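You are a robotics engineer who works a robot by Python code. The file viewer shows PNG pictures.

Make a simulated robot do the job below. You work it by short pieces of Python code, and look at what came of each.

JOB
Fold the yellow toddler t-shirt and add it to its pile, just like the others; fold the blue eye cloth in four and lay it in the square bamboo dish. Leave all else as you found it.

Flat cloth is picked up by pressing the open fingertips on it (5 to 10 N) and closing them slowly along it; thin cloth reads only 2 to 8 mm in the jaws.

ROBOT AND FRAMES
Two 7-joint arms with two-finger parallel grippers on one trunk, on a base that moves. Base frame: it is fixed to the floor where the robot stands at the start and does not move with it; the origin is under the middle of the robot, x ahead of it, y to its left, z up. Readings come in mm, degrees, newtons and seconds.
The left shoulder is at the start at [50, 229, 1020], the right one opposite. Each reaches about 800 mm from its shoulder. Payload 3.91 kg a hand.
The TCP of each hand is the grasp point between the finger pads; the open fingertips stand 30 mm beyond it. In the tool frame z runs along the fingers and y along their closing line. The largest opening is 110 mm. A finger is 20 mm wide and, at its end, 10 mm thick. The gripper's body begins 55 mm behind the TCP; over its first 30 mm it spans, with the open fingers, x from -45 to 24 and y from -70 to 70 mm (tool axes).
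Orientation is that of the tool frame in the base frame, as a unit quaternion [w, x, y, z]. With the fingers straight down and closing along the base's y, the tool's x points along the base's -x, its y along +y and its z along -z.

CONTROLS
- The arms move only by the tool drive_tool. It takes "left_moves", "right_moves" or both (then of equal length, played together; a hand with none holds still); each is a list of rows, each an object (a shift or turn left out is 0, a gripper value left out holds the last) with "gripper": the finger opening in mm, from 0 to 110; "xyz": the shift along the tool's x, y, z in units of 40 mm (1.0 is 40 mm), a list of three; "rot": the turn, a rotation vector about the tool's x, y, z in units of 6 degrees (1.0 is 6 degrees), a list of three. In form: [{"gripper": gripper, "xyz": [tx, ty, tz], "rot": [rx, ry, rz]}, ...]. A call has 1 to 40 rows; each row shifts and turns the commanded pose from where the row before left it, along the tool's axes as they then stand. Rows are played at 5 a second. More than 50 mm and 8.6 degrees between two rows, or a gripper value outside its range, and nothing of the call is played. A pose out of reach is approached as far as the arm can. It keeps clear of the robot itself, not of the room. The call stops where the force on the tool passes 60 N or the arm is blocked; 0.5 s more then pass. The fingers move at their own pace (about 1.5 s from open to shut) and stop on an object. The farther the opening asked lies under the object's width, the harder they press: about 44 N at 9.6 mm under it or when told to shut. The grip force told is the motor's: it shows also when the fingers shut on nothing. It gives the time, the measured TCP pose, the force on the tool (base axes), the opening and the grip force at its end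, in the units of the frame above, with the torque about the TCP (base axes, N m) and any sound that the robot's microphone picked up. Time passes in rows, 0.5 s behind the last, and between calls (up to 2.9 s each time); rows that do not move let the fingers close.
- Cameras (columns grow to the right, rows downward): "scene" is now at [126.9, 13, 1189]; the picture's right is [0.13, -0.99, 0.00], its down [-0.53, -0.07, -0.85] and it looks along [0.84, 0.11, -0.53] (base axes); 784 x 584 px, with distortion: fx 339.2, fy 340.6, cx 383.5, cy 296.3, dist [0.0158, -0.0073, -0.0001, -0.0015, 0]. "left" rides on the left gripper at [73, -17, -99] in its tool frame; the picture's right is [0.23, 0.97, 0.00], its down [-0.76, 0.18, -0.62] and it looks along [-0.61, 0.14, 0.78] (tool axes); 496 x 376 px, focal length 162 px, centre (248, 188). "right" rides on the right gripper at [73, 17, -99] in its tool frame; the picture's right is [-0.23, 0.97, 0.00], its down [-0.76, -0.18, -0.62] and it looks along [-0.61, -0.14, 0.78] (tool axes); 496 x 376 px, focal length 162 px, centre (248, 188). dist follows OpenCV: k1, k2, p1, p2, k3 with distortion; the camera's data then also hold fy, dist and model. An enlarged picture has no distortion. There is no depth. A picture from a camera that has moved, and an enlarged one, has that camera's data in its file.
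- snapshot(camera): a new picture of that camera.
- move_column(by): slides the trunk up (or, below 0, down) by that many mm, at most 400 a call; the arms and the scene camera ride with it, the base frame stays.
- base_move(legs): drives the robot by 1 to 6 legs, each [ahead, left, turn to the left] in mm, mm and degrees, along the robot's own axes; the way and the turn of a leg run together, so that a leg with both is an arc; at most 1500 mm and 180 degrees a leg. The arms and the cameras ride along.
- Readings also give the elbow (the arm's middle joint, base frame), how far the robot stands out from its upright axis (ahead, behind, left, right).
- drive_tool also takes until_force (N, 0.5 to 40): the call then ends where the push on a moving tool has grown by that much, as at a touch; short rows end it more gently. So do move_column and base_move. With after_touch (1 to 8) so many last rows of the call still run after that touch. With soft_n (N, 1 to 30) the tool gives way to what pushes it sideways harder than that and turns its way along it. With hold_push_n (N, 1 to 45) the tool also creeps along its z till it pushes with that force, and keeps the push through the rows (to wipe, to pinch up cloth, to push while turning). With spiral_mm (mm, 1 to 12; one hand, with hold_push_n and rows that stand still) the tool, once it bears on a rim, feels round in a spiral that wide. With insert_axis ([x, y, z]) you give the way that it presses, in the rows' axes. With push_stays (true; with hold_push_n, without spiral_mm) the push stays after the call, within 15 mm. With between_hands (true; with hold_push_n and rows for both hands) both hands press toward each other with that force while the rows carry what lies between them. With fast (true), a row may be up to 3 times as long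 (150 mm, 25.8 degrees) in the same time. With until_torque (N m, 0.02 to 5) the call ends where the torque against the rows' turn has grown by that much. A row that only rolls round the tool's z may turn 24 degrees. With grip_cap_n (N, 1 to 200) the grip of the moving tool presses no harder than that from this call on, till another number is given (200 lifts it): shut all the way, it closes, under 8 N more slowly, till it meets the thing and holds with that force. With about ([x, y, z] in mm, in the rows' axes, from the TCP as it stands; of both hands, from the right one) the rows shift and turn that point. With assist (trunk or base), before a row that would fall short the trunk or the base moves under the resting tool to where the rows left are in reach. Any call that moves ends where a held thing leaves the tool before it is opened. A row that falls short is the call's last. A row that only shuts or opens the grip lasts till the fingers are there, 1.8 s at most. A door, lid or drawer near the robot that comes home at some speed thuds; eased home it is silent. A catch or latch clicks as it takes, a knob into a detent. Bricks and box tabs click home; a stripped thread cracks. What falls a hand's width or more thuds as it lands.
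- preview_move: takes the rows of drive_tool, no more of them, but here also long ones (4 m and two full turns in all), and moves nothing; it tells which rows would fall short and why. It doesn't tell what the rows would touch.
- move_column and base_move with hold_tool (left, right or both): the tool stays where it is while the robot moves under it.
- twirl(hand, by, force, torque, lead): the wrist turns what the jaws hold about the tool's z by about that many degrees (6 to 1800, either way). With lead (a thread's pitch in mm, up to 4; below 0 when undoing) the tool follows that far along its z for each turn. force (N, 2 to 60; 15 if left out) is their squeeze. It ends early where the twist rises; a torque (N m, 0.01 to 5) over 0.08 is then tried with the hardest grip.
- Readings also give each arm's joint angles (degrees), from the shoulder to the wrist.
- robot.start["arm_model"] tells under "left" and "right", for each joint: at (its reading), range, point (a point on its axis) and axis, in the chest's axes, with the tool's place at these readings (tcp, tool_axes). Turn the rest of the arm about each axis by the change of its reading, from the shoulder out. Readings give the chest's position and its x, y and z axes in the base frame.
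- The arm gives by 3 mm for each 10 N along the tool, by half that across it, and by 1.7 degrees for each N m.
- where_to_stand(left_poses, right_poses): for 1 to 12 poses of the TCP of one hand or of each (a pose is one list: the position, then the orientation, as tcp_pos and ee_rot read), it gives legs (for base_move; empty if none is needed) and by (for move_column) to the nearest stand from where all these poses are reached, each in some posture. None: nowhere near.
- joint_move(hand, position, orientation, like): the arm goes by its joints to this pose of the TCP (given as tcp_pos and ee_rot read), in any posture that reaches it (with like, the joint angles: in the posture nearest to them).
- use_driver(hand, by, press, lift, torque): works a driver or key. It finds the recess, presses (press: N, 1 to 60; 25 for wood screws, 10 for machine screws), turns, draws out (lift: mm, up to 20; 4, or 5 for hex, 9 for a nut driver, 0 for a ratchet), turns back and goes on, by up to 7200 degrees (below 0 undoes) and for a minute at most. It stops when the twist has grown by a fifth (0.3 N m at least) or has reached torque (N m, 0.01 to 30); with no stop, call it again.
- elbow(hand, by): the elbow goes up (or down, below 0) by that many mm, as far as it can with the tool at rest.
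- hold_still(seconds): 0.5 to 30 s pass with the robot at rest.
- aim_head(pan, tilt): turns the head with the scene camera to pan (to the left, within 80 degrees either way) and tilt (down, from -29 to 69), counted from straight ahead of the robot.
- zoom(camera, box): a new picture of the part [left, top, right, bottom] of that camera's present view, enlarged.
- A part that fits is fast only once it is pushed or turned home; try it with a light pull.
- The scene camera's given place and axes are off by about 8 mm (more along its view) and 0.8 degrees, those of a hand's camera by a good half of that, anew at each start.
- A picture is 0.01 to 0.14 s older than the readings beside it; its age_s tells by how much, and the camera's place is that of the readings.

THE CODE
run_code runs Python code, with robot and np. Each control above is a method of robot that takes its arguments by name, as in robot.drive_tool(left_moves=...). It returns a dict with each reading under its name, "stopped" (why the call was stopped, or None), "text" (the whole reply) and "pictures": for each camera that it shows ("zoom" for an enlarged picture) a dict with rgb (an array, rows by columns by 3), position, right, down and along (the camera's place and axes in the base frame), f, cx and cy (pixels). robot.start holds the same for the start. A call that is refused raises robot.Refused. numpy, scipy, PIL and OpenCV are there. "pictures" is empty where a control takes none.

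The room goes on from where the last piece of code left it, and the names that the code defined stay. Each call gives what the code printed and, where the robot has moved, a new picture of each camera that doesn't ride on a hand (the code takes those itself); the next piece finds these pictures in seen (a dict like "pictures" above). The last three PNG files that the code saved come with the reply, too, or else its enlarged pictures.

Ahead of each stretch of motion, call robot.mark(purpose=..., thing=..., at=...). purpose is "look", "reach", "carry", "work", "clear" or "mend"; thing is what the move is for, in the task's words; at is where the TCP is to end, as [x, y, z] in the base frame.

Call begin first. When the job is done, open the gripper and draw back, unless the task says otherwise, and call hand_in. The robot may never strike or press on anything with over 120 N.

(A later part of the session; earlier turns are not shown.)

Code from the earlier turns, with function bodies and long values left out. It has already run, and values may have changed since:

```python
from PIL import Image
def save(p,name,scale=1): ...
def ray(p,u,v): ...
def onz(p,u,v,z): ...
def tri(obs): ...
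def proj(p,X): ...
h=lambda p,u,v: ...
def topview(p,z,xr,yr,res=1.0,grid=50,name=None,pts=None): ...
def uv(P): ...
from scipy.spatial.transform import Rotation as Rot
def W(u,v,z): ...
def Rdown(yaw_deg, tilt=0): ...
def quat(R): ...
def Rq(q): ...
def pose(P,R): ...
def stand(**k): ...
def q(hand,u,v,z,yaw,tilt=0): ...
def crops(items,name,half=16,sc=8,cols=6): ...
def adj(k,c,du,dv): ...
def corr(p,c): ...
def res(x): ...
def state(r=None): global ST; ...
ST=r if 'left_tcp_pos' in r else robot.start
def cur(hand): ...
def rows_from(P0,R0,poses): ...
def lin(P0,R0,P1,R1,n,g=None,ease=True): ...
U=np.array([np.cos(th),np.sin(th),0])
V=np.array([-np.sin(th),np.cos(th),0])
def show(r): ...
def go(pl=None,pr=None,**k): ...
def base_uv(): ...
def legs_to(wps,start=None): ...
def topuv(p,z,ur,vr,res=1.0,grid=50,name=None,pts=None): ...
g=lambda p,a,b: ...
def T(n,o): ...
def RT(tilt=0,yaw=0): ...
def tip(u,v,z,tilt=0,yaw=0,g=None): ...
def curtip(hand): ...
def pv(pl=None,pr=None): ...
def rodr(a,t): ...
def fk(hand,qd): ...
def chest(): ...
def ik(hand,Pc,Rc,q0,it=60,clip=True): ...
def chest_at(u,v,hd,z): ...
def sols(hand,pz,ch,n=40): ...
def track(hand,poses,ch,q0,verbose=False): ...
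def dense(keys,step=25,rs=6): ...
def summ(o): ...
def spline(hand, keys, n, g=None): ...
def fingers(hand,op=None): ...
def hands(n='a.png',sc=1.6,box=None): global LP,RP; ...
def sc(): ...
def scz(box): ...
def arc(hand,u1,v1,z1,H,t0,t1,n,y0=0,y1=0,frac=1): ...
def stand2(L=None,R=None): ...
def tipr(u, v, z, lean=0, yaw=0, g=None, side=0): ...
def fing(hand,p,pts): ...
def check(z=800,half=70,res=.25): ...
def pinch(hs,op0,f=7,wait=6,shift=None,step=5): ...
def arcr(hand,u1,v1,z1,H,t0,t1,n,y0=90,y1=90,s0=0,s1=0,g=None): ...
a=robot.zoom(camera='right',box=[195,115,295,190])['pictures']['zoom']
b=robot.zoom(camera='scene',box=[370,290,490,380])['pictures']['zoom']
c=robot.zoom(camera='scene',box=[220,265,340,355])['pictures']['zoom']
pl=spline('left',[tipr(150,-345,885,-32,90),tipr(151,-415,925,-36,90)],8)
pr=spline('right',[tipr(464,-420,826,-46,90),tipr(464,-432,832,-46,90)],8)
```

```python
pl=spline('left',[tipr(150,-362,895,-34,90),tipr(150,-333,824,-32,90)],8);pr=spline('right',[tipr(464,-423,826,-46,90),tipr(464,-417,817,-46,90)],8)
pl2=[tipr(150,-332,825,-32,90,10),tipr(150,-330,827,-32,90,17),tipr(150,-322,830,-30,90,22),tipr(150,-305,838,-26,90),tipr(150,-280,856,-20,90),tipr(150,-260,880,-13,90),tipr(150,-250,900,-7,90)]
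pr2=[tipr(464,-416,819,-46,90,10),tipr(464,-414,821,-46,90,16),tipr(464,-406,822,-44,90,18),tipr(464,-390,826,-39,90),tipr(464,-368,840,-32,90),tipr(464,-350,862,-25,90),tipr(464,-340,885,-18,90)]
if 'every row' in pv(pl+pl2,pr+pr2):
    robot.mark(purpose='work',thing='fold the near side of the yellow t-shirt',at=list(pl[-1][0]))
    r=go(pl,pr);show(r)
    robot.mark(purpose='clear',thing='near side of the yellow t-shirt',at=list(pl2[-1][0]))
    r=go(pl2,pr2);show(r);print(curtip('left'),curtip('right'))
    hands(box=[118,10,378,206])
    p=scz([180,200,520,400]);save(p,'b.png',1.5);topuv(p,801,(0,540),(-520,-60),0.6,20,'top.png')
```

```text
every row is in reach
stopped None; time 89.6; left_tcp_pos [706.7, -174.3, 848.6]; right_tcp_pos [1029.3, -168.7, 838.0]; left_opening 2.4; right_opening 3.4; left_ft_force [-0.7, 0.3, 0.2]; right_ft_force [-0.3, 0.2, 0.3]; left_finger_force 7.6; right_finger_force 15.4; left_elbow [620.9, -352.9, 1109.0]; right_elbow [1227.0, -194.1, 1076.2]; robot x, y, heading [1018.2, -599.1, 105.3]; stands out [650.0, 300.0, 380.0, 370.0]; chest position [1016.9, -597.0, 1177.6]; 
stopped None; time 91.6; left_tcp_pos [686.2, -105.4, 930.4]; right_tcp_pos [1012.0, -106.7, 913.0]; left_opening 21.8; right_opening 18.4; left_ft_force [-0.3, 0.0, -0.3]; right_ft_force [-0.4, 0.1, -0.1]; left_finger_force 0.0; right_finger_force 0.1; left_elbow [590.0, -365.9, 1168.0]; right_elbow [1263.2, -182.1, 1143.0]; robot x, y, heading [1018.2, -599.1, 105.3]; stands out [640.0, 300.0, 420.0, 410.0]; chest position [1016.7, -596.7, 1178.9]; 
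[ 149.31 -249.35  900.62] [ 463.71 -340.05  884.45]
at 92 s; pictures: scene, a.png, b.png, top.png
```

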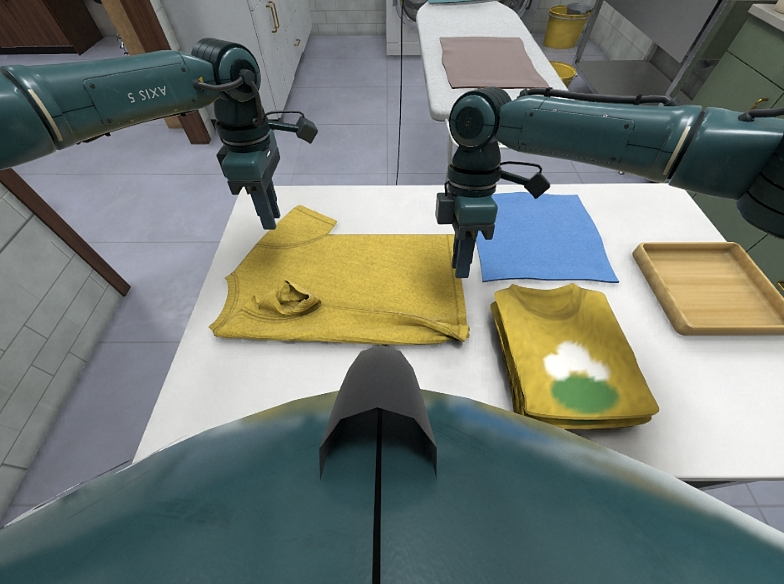

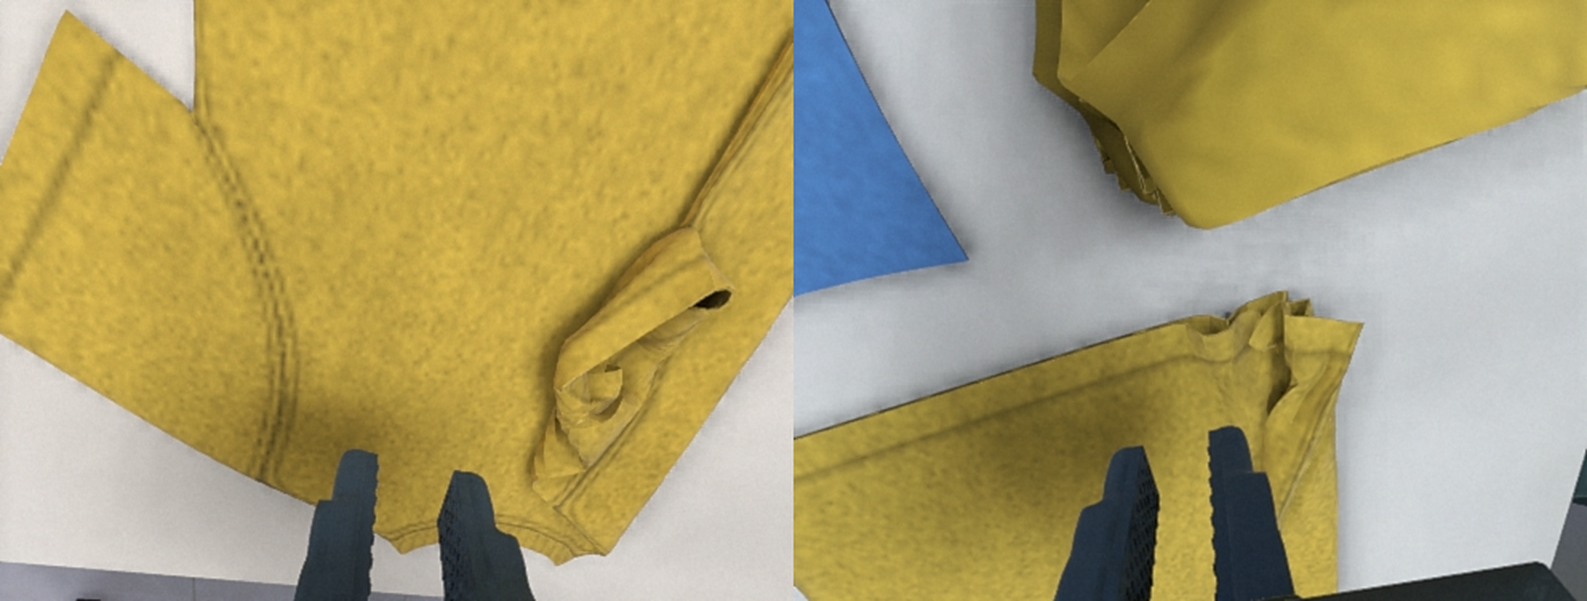

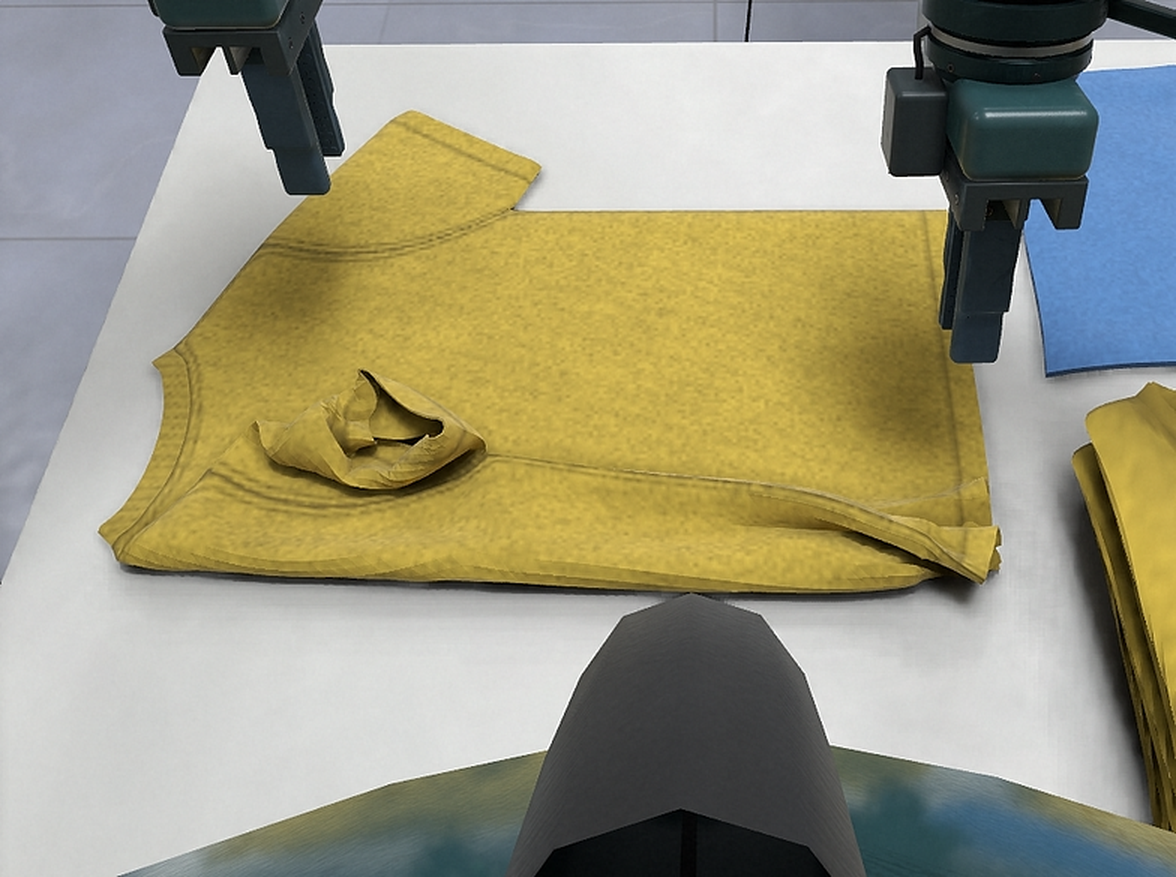

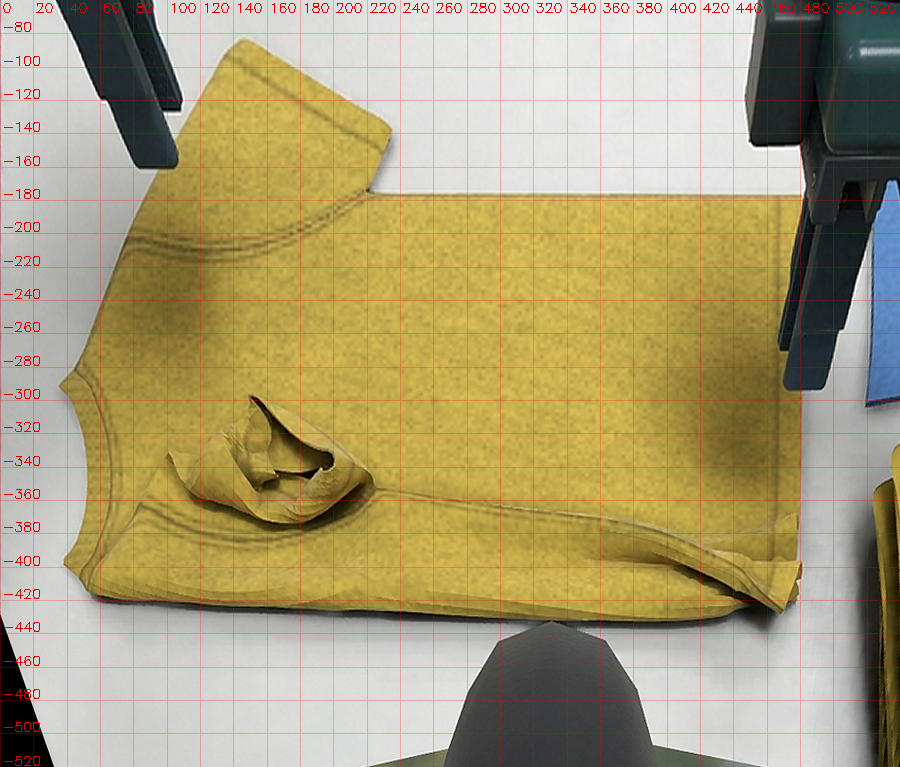

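```python
pl=spline('left',[tipr(155,-360,880,0,90),tipr(160,-396,850,2.5,90),tipr(160,-396,813,2.5,90)],9,g=2)
pr=spline('right',[tipr(435,-400,870,-4,90),tipr(425,-422,845,2.5,90),tipr(425,-422,813,2.5,90)],9,g=2)
def stroke_rows(hand,op0,op1,n,dirv,wait=5):
    R=cur(hand)[1];rows=[dict(xyz=[0,0,0]) for _ in range(wait)];d=(op1-op0)/n
    yv=R[:,1]*np.sign(R[:,1]@dirv)
    for i in range(1,n+1): rows.append(dict(gripper=float(op0+d*i),xyz=[float(x) for x in R.T@yv*d/2/40]))
    return rows
if 'every row' in pv(pl,pr):
    robot.mark(purpose='mend',thing='smooth the near sleeve and hem corner of the yellow t-shirt',at=list(pl[-1][0]))
    r=go(pl,pr);show(r);print(curtip('left'),curtip('right'))
    hands(box=[138,60,358,227])
```

```text
every row is in reach
stopped None; time 93.9; left_tcp_pos [735.8, -249.8, 842.6]; right_tcp_pos [998.8, -206.4, 843.4]; left_opening 0.0; right_opening 0.0; left_ft_force [-0.1, 0.1, -0.3]; right_ft_force [0.0, 0.4, 1.0]; left_finger_force 34.4; right_finger_force 31.6; left_elbow [526.2, -439.9, 1142.1]; right_elbow [1289.1, -191.1, 1115.9]; robot x, y, heading [1018.2, -599.1, 105.3]; stands out [470.0, 300.0, 500.0, 430.0]; chest position [1017.0, -597.1, 1180.1]; 
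[ 159.98 -396.75  812.63] [ 425.35 -422.47  813.43]
at 94 s; pictures: scene, a.png
```

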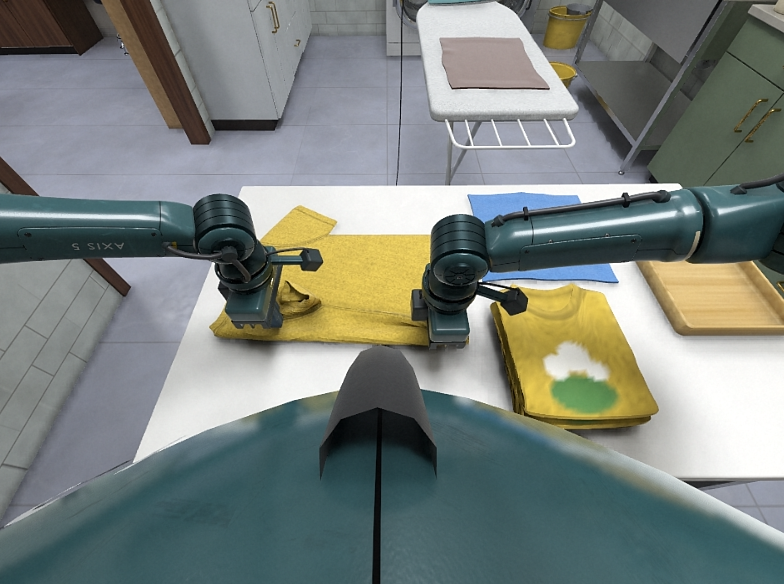

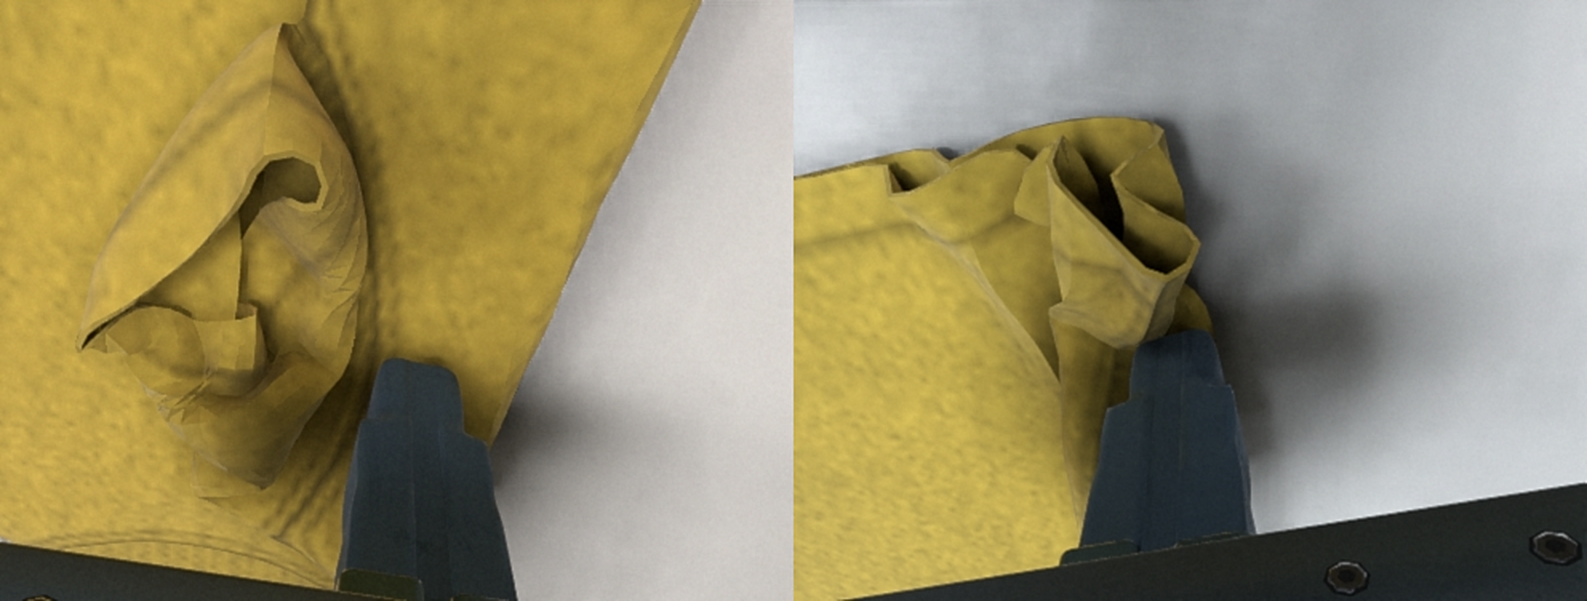

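```python
lm=stroke_rows('left',0,104,13,V,6);rm=stroke_rows('right',0,72,13,V,6)
r=robot.drive_tool(left_moves=lm,right_moves=rm,hold_push_n=5);show(r);print(curtip('left'),curtip('right'))
hands(box=[108,40,388,252])
p=scz([180,200,520,400]);save(p,'b.png',1.5)
```

```text
stopped None; time 98.2; left_tcp_pos [723.2, -198.6, 831.8]; right_tcp_pos [989.0, -171.2, 834.9]; left_opening 103.4; right_opening 71.7; left_ft_force [-0.2, -0.5, 3.8]; right_ft_force [0.4, -0.4, 4.4]; left_finger_force 0.0; right_finger_force 0.1; left_elbow [543.0, -418.2, 1133.0]; right_elbow [1279.0, -190.0, 1112.1]; robot x, y, heading [1018.2, -599.1, 105.3]; stands out [530.0, 300.0, 480.0, 420.0]; chest position [1017.2, -597.6, 1180.1]; 
[ 161.13 -344.23  801.82] [ 424.76 -385.97  804.93]
at 98 s; pictures: scene, a.png, b.png
```

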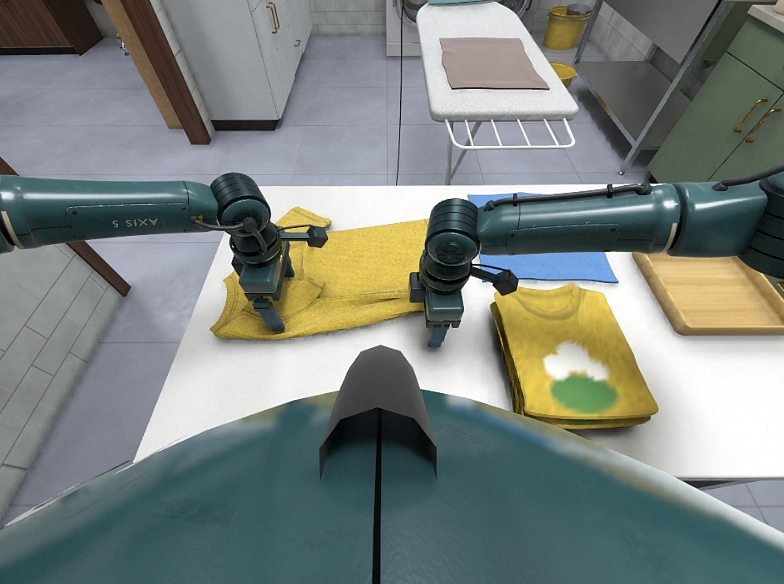

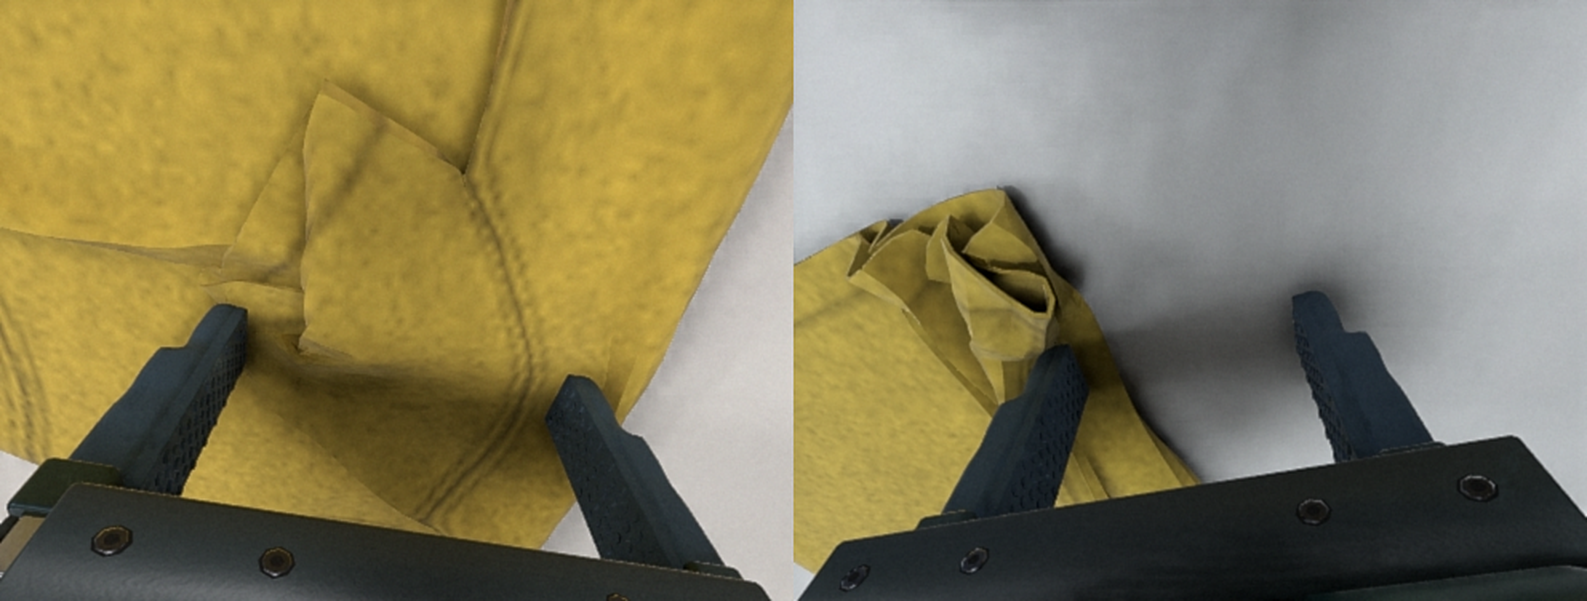

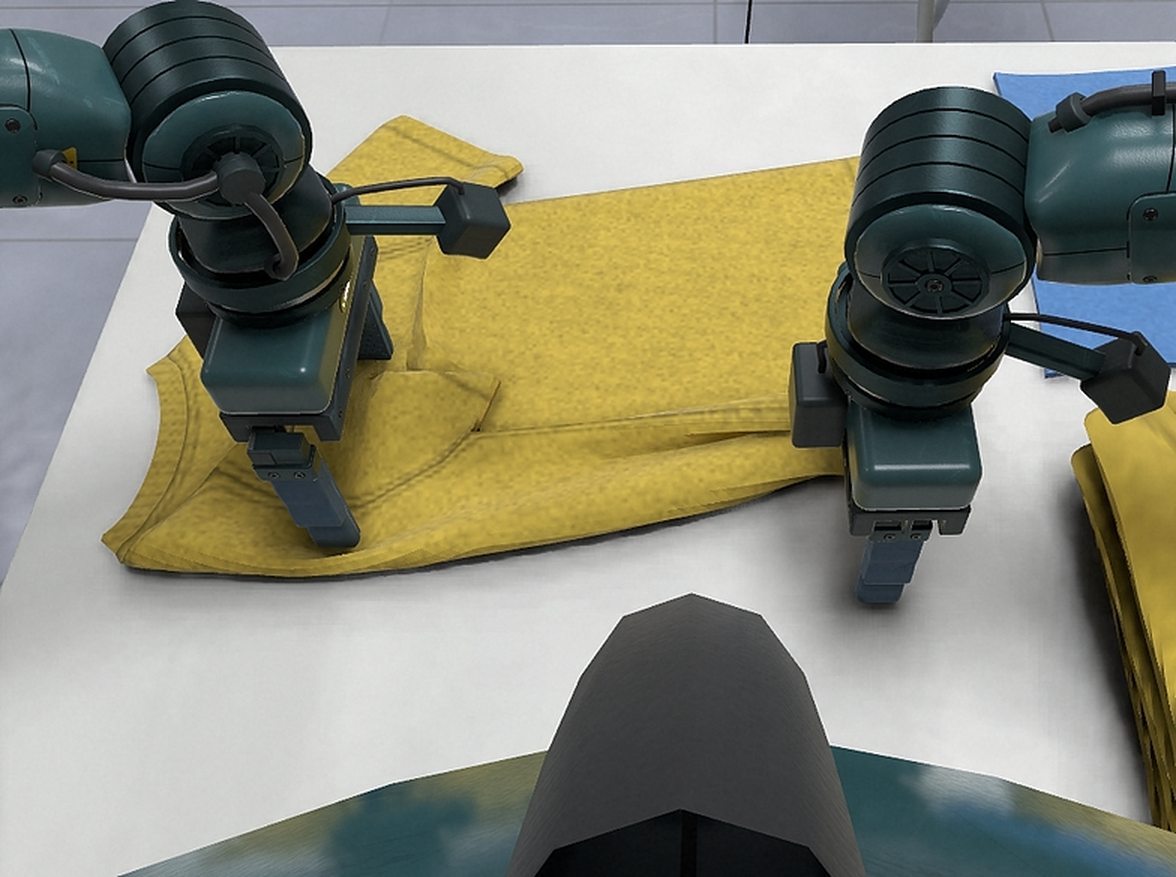

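```python
a=curtip('left');b=curtip('right')
pl=[(*cur('left'),None)]*7+lin(*cur('left'),*tipr(a[0],a[1]-88,a[2],2.5,90)[:2],9)
m=tipr(b[0]+6,b[1]-66,b[2]+1.5,-2,90)
pr=lin(*cur('right'),*m[:2],7)+lin(*m[:2],*tipr(b[0]+6,b[1]-66-88,b[2]+1.5,-2,90)[:2],9)
if 'every row' in pv(pl,pr):
    robot.mark(purpose='mend',thing='yellow t-shirt (draw the hem back in line and the shirt nearer)',at=list(pr[-1][0]))
    r=go(pl,pr,hold_push_n=4);show(r);print(curtip('left'),curtip('right'))
    hands(box=[108,40,388,252])
    p=scz([160,200,520,420]);save(p,'b.png',1.5);topuv(p,801,(0,540),(-600,-100),0.6,20,'top.png')
```

```text
every row is in reach
stopped None; time 101.9; left_tcp_pos [745.0, -282.4, 833.0]; right_tcp_pos [1033.6, -315.8, 836.4]; left_opening 103.4; right_opening 72.1; left_ft_force [-0.3, 2.0, 7.1]; right_ft_force [-0.4, 1.6, 3.5]; left_finger_force 0.1; right_finger_force 0.1; left_elbow [519.1, -453.0, 1132.1]; right_elbow [1304.0, -202.0, 1088.8]; robot x, y, heading [1018.2, -599.1, 105.3]; stands out [440.0, 300.0, 510.0, 440.0]; chest position [1017.3, -597.3, 1180.1]; 
[ 160.54 -430.57  803.03] [ 430.94 -539.4   806.41]
at 102 s; pictures: scene, a.png, b.png, top.png
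```

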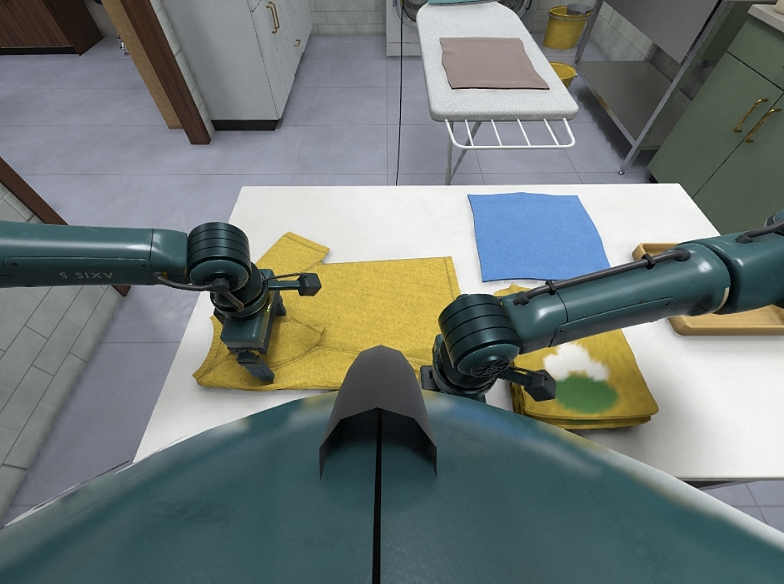

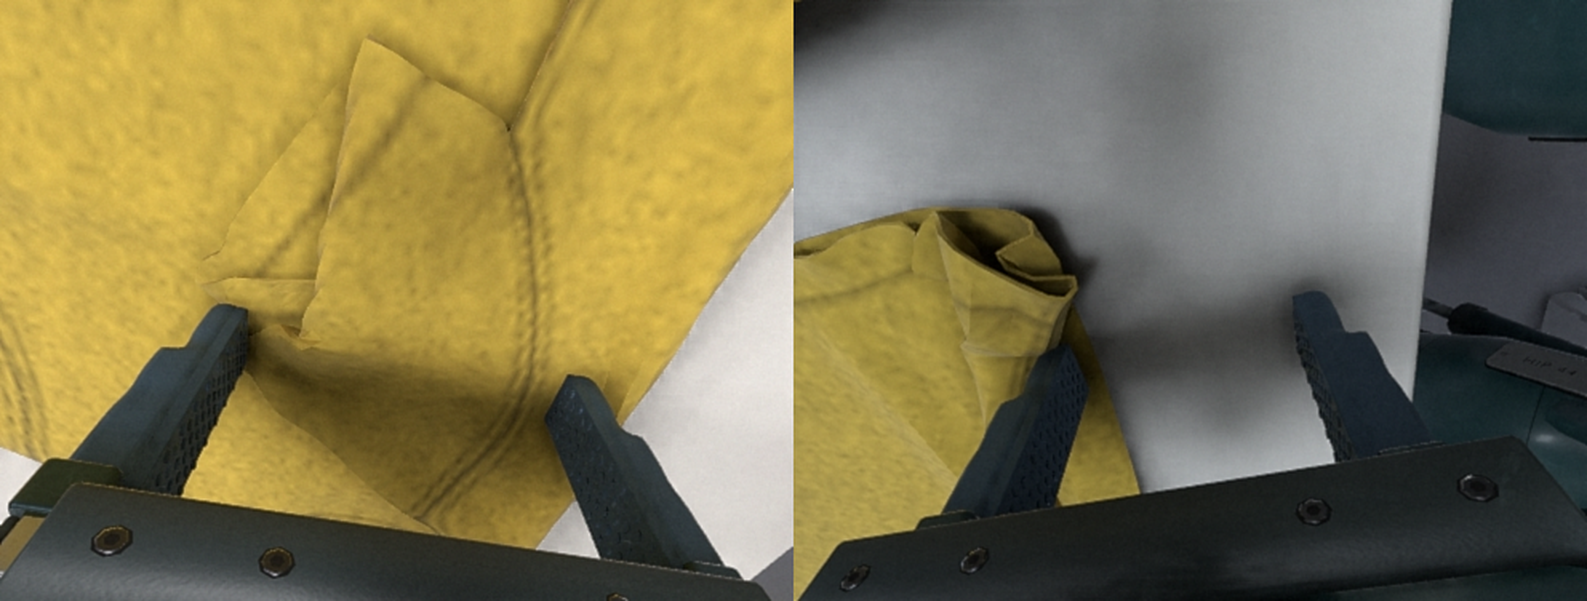

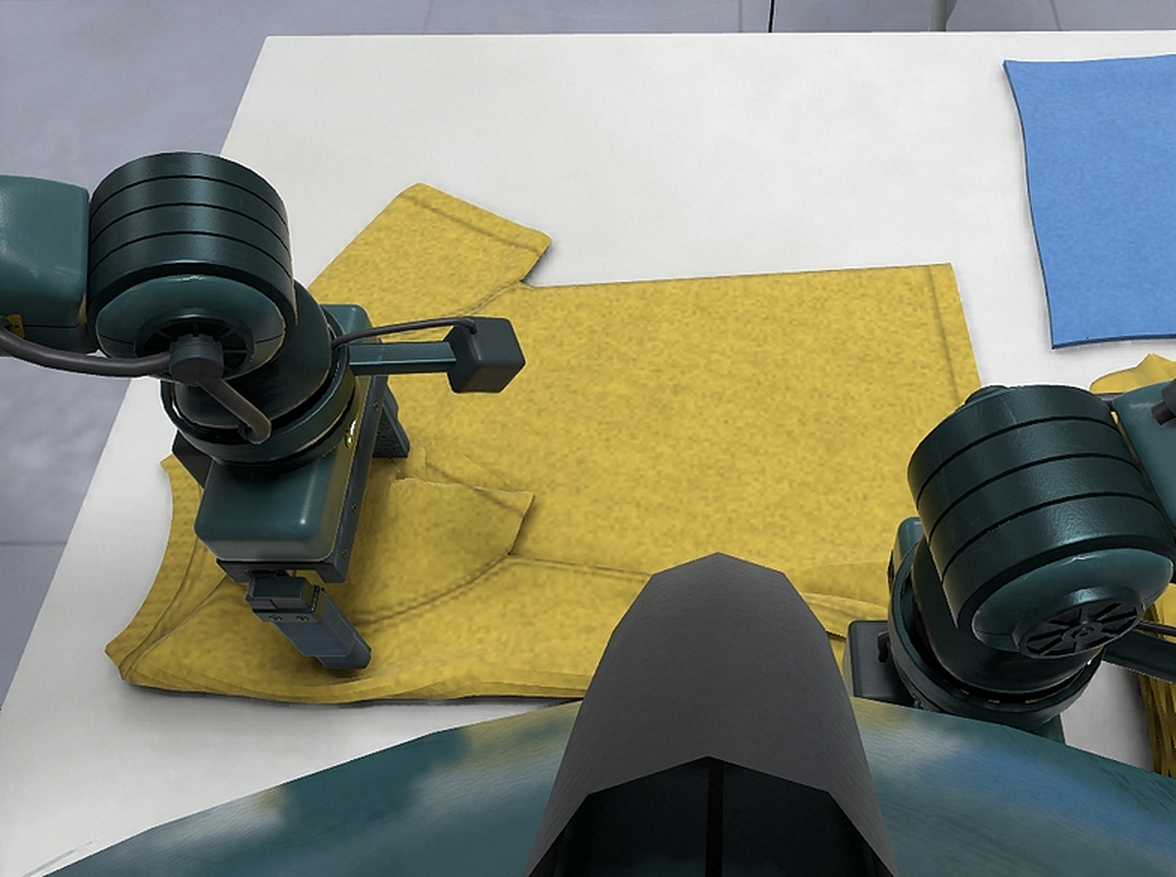

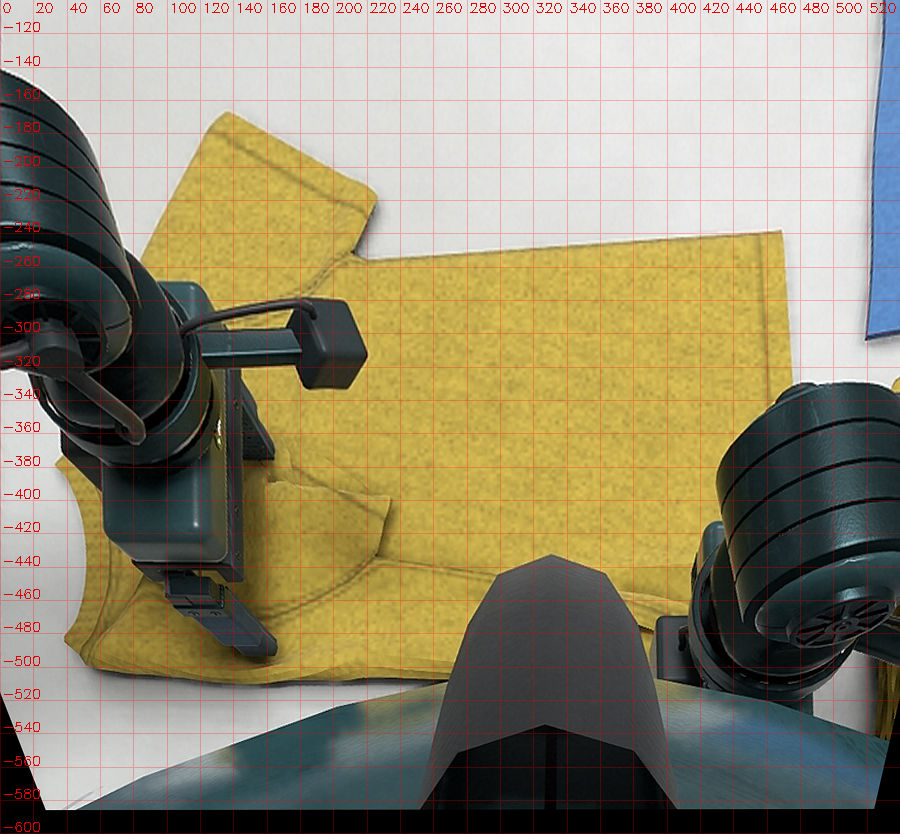

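```python
a=curtip('left');b=curtip('right')
pl=spline('left',[tipr(a[0],a[1]+3,835,2,90),tipr(145,-330,870,0,90),tipr(138,-195,850,0,90)],12,g=None)
pl=[(p[0],p[1],None if i<3 else 24) for i,p in enumerate(pl)]
pr=spline('right',[tipr(b[0],b[1]+2,835,-2,90),tipr(425,-480,880,0,20)],12)
pr=[(p[0],p[1],None if i<3 else 4) for i,p in enumerate(pr)]
if 'every row' in pv(pl,pr):
    robot.mark(purpose='reach',thing='far sleeve and near hem corner of the yellow t-shirt',at=list(pl[-1][0]))
    r=go(pl,pr);show(r);print(curtip('left'),curtip('right'))
    hands(box=[108,20,388,232])
    p=corr(robot.zoom(camera='right',box=[128,30,368,212])['pictures']['zoom'],'R');save(p,'b.png',2);topuv(p,803,(280,520),(-560,-380),0.25,20,'top.png')
```

```text
every row is in reach
stopped None; time 104.9; left_tcp_pos [662.5, -61.2, 879.4]; right_tcp_pos [1012.7, -260.3, 908.8]; left_opening 23.8; right_opening 3.4; left_ft_force [-0.3, 0.1, -0.2]; right_ft_force [0.3, 0.2, 0.2]; left_finger_force 0.1; right_finger_force 0.1; left_elbow [617.1, -350.9, 1137.0]; right_elbow [1308.2, -198.2, 1106.0]; robot x, y, heading [1018.2, -599.1, 105.3]; stands out [670.0, 300.0, 390.0, 440.0]; chest position [1016.9, -597.0, 1179.7]; 
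[ 137.61 -196.83  849.4 ] [ 424.73 -479.59  878.8 ]
at 105 s; pictures: scene, a.png, b.png, top.png
```

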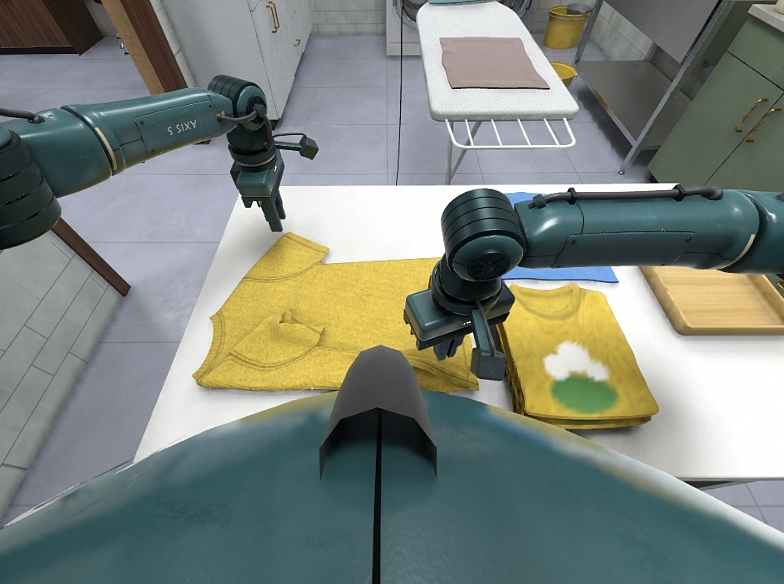

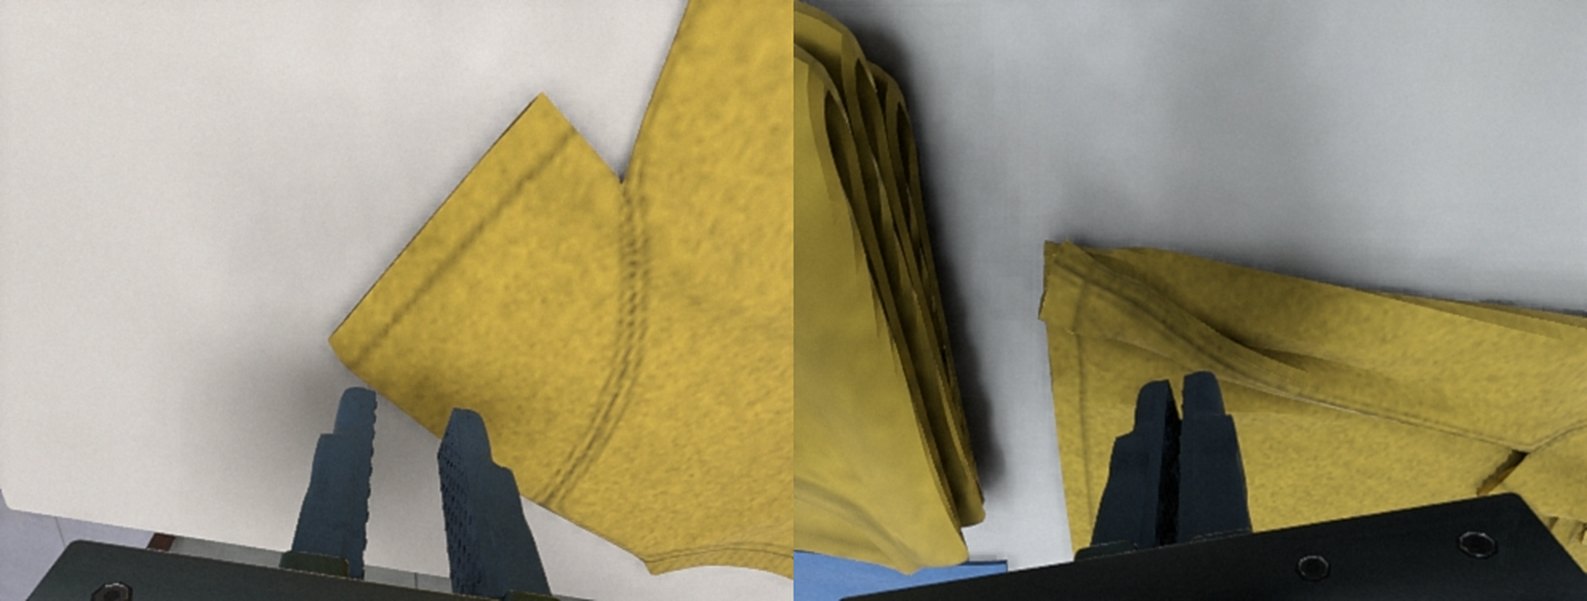

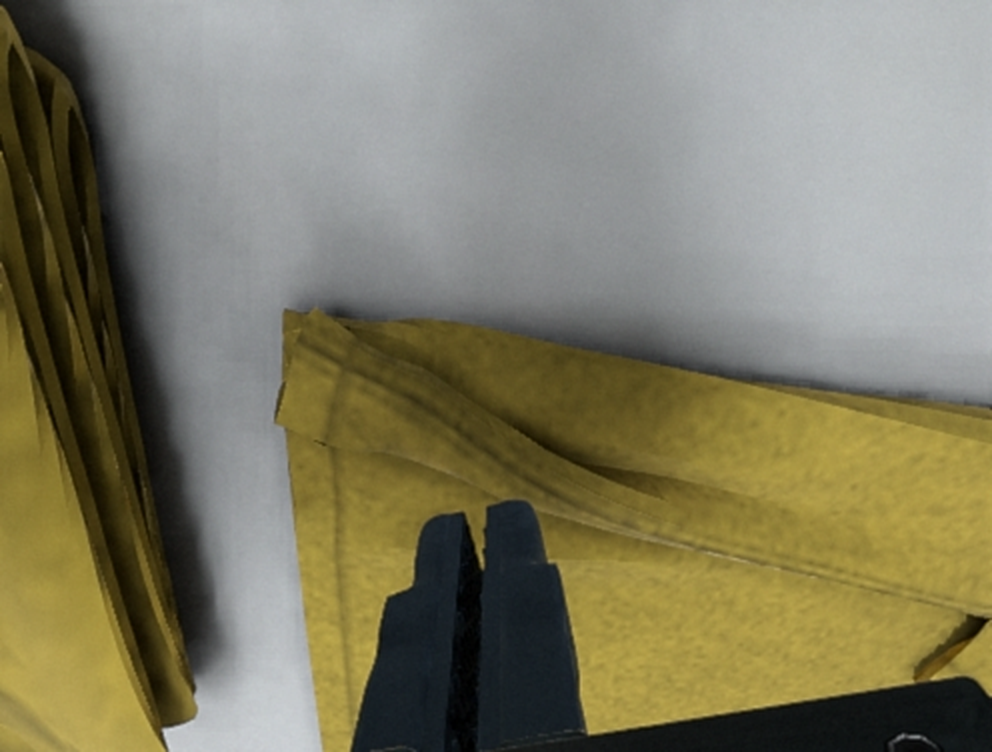

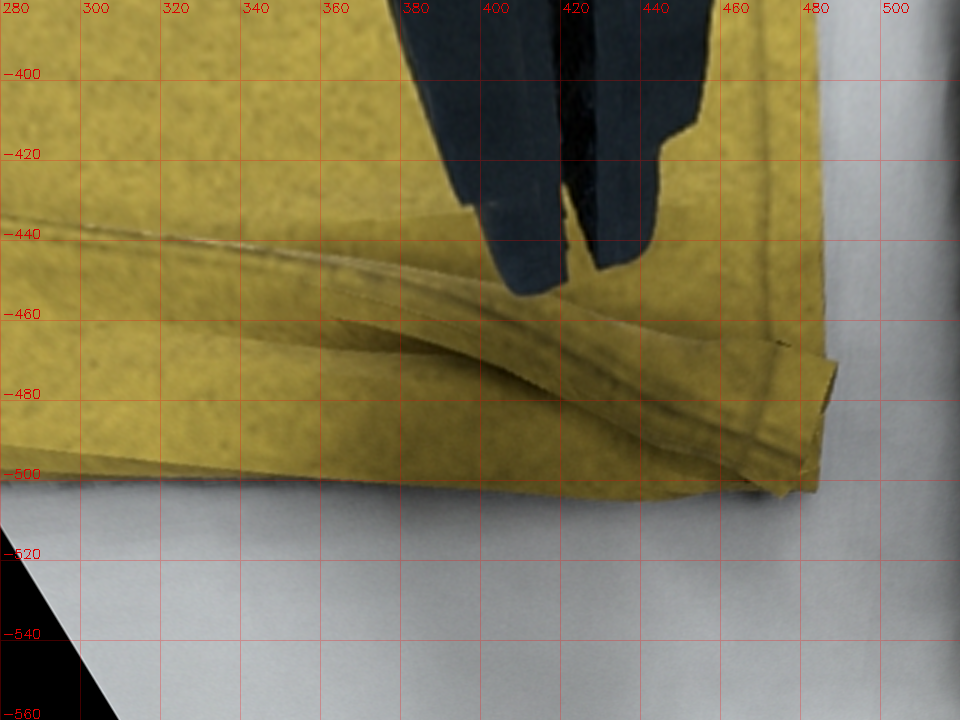

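```python
def strokepose(u,v,z,ang,yaw,lean=3,g=None):
    d=np.cos(np.radians(ang))*U+np.sin(np.radians(ang))*V
    R=Rot.from_rotvec(np.cross(d,[0,0,1])*np.radians(lean)).as_matrix()@RT(0,yaw)
    return (W(u,v,z)-30*R[:,2],R,g),d
pz,d=strokepose(389,-484,812,28,28);pz2,_=strokepose(391,-484,840,28,28)
print(pz[1][:,1]@d,pz[1][:,2]@d)
robot.mark(purpose='mend',thing='smooth the near hem corner of the yellow t-shirt',at=list(pz[0]))
r=go(None,spline('right',[pz2,pz],6));show(r)
r=robot.drive_tool(right_moves=stroke_rows('right',4,94,12,d,6),hold_push_n=5);show(r);print(curtip('right'))
p=corr(robot.zoom(camera='right',box=[108,20,388,232])['pictures']['zoom'],'R');save(p,'b.png',2);topuv(p,803,(280,520),(-560,-380),0.25,20,'top.png');
```

```text
-0.9986295347545739 0.05233595624294383
stopped None; time 106.4; left_tcp_pos [662.5, -61.4, 879.4]; right_tcp_pos [978.9, -275.0, 841.9]; left_opening 23.8; right_opening 3.1; left_ft_force [-0.4, 0.1, -0.1]; right_ft_force [-0.1, 0.3, 1.6]; left_finger_force 0.0; right_finger_force 0.1; left_elbow [615.8, -351.0, 1137.0]; right_elbow [1256.1, -196.9, 1075.0]; robot x, y, heading [1018.2, -599.1, 105.3]; stands out [670.0, 300.0, 390.0, 390.0]; chest position [1017.0, -597.1, 1180.2]; 
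stopped None; time 110.5; left_tcp_pos [662.4, -61.5, 879.4]; right_tcp_pos [1010.9, -245.3, 836.6]; left_opening 23.8; right_opening 94.2; left_ft_force [-0.3, 0.1, 0.0]; right_ft_force [-1.1, 0.0, 4.1]; left_finger_force 0.1; right_finger_force 0.2; left_elbow [615.8, -351.0, 1137.0]; right_elbow [1296.0, -202.0, 1082.1]; robot x, y, heading [1018.2, -599.1, 105.3]; stands out [670.0, 300.0, 390.0, 430.0]; chest position [1017.0, -597.1, 1180.2]; 
[ 428.13 -463.81  806.63]
at 110 s; pictures: scene, b.png, top.png
```

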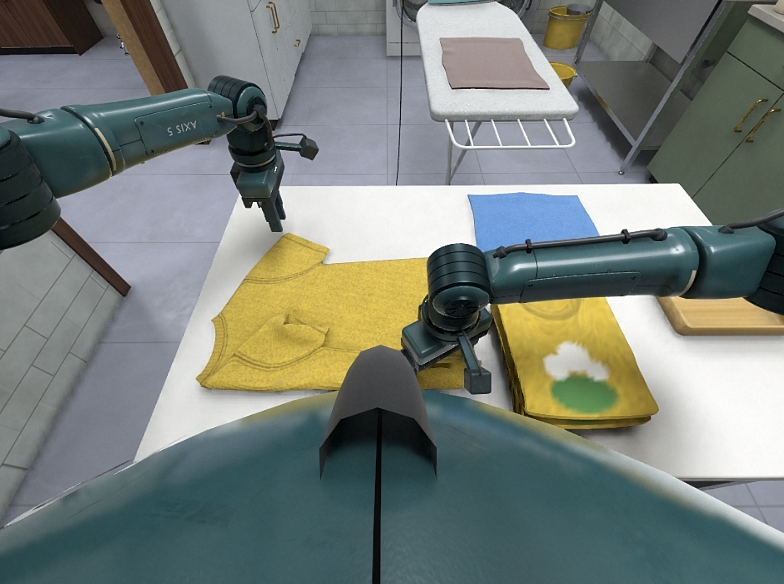

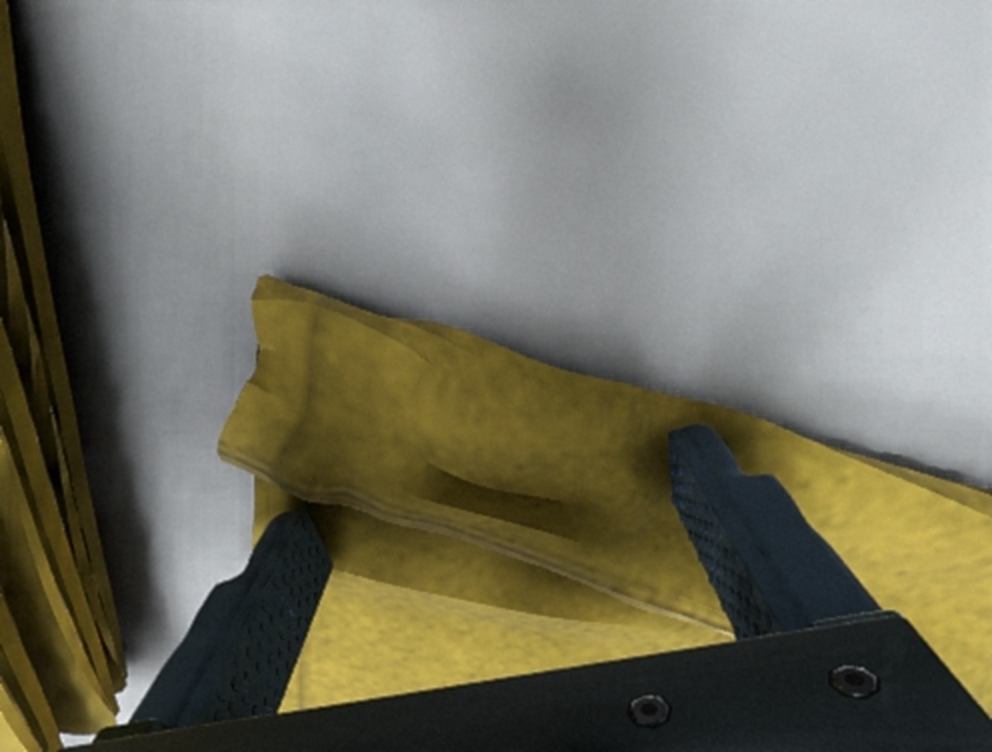

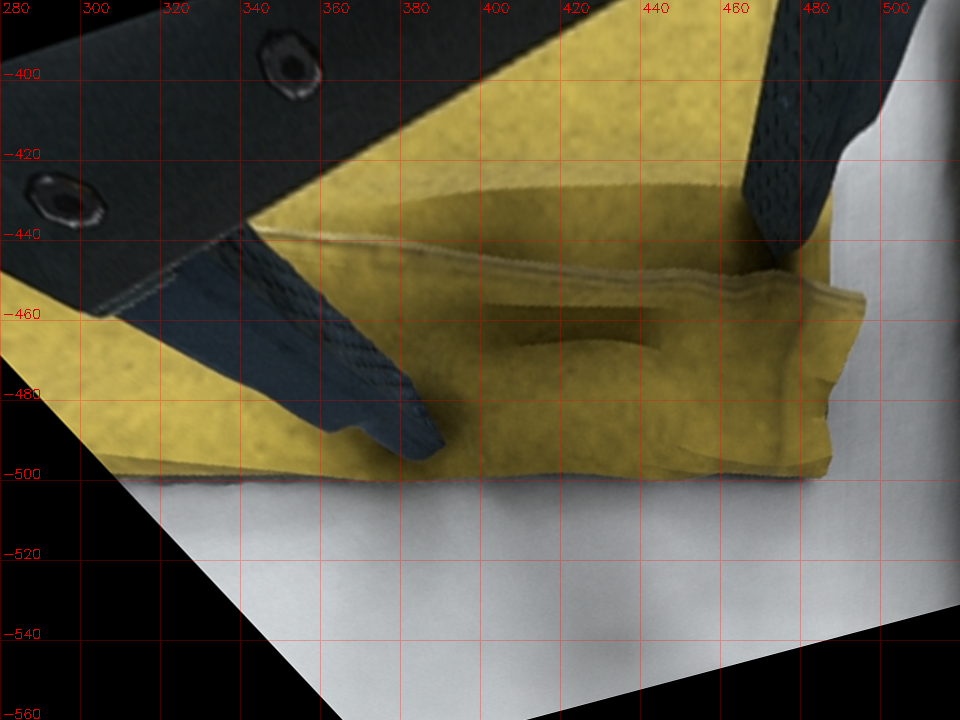

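```python
b=curtip('right');pz,_=strokepose(b[0],b[1],845,28,28)
pr=spline('right',[pz,tipr(445,-360,870,0,60),tipr(456,-258,850,0,90)],13)
pr=[(p[0],p[1],None if i<3 else 24) for i,p in enumerate(pr)]
if 'every row' in pv(None,pr):
    robot.mark(purpose='reach',thing='far hem corner of the yellow t-shirt',at=list(tipr(456,-258,802,0,90)[0]))
    r=go(None,pr);show(r);print(curtip('left'),curtip('right'))
    hands(box=[108,20,388,232]);check(800,90,.3);Image.open('top.png').save('b.png')
    p=scz([160,200,520,420]);topuv(p,801,(0,540),(-560,-120),0.5,20,'top.png')
```

```text
every row is in reach
stopped None; time 113.5; left_tcp_pos [662.4, -61.3, 879.4]; right_tcp_pos [987.0, -38.0, 879.1]; left_opening 23.8; right_opening 24.1; left_ft_force [-0.3, 0.1, 0.0]; right_ft_force [0.1, 0.0, 0.6]; left_finger_force 0.0; right_finger_force 0.0; left_elbow [615.8, -351.0, 1137.0]; right_elbow [1244.0, -183.1, 1123.1]; robot x, y, heading [1018.2, -599.1, 105.3]; stands out [670.0, 300.0, 390.0, 390.0]; chest position [1017.0, -597.0, 1179.9]; 
[ 137.49 -196.85  849.4 ] [ 457.5  -257.95  849.1 ]
at 113 s; pictures: scene, a.png, b.png, top.png
```

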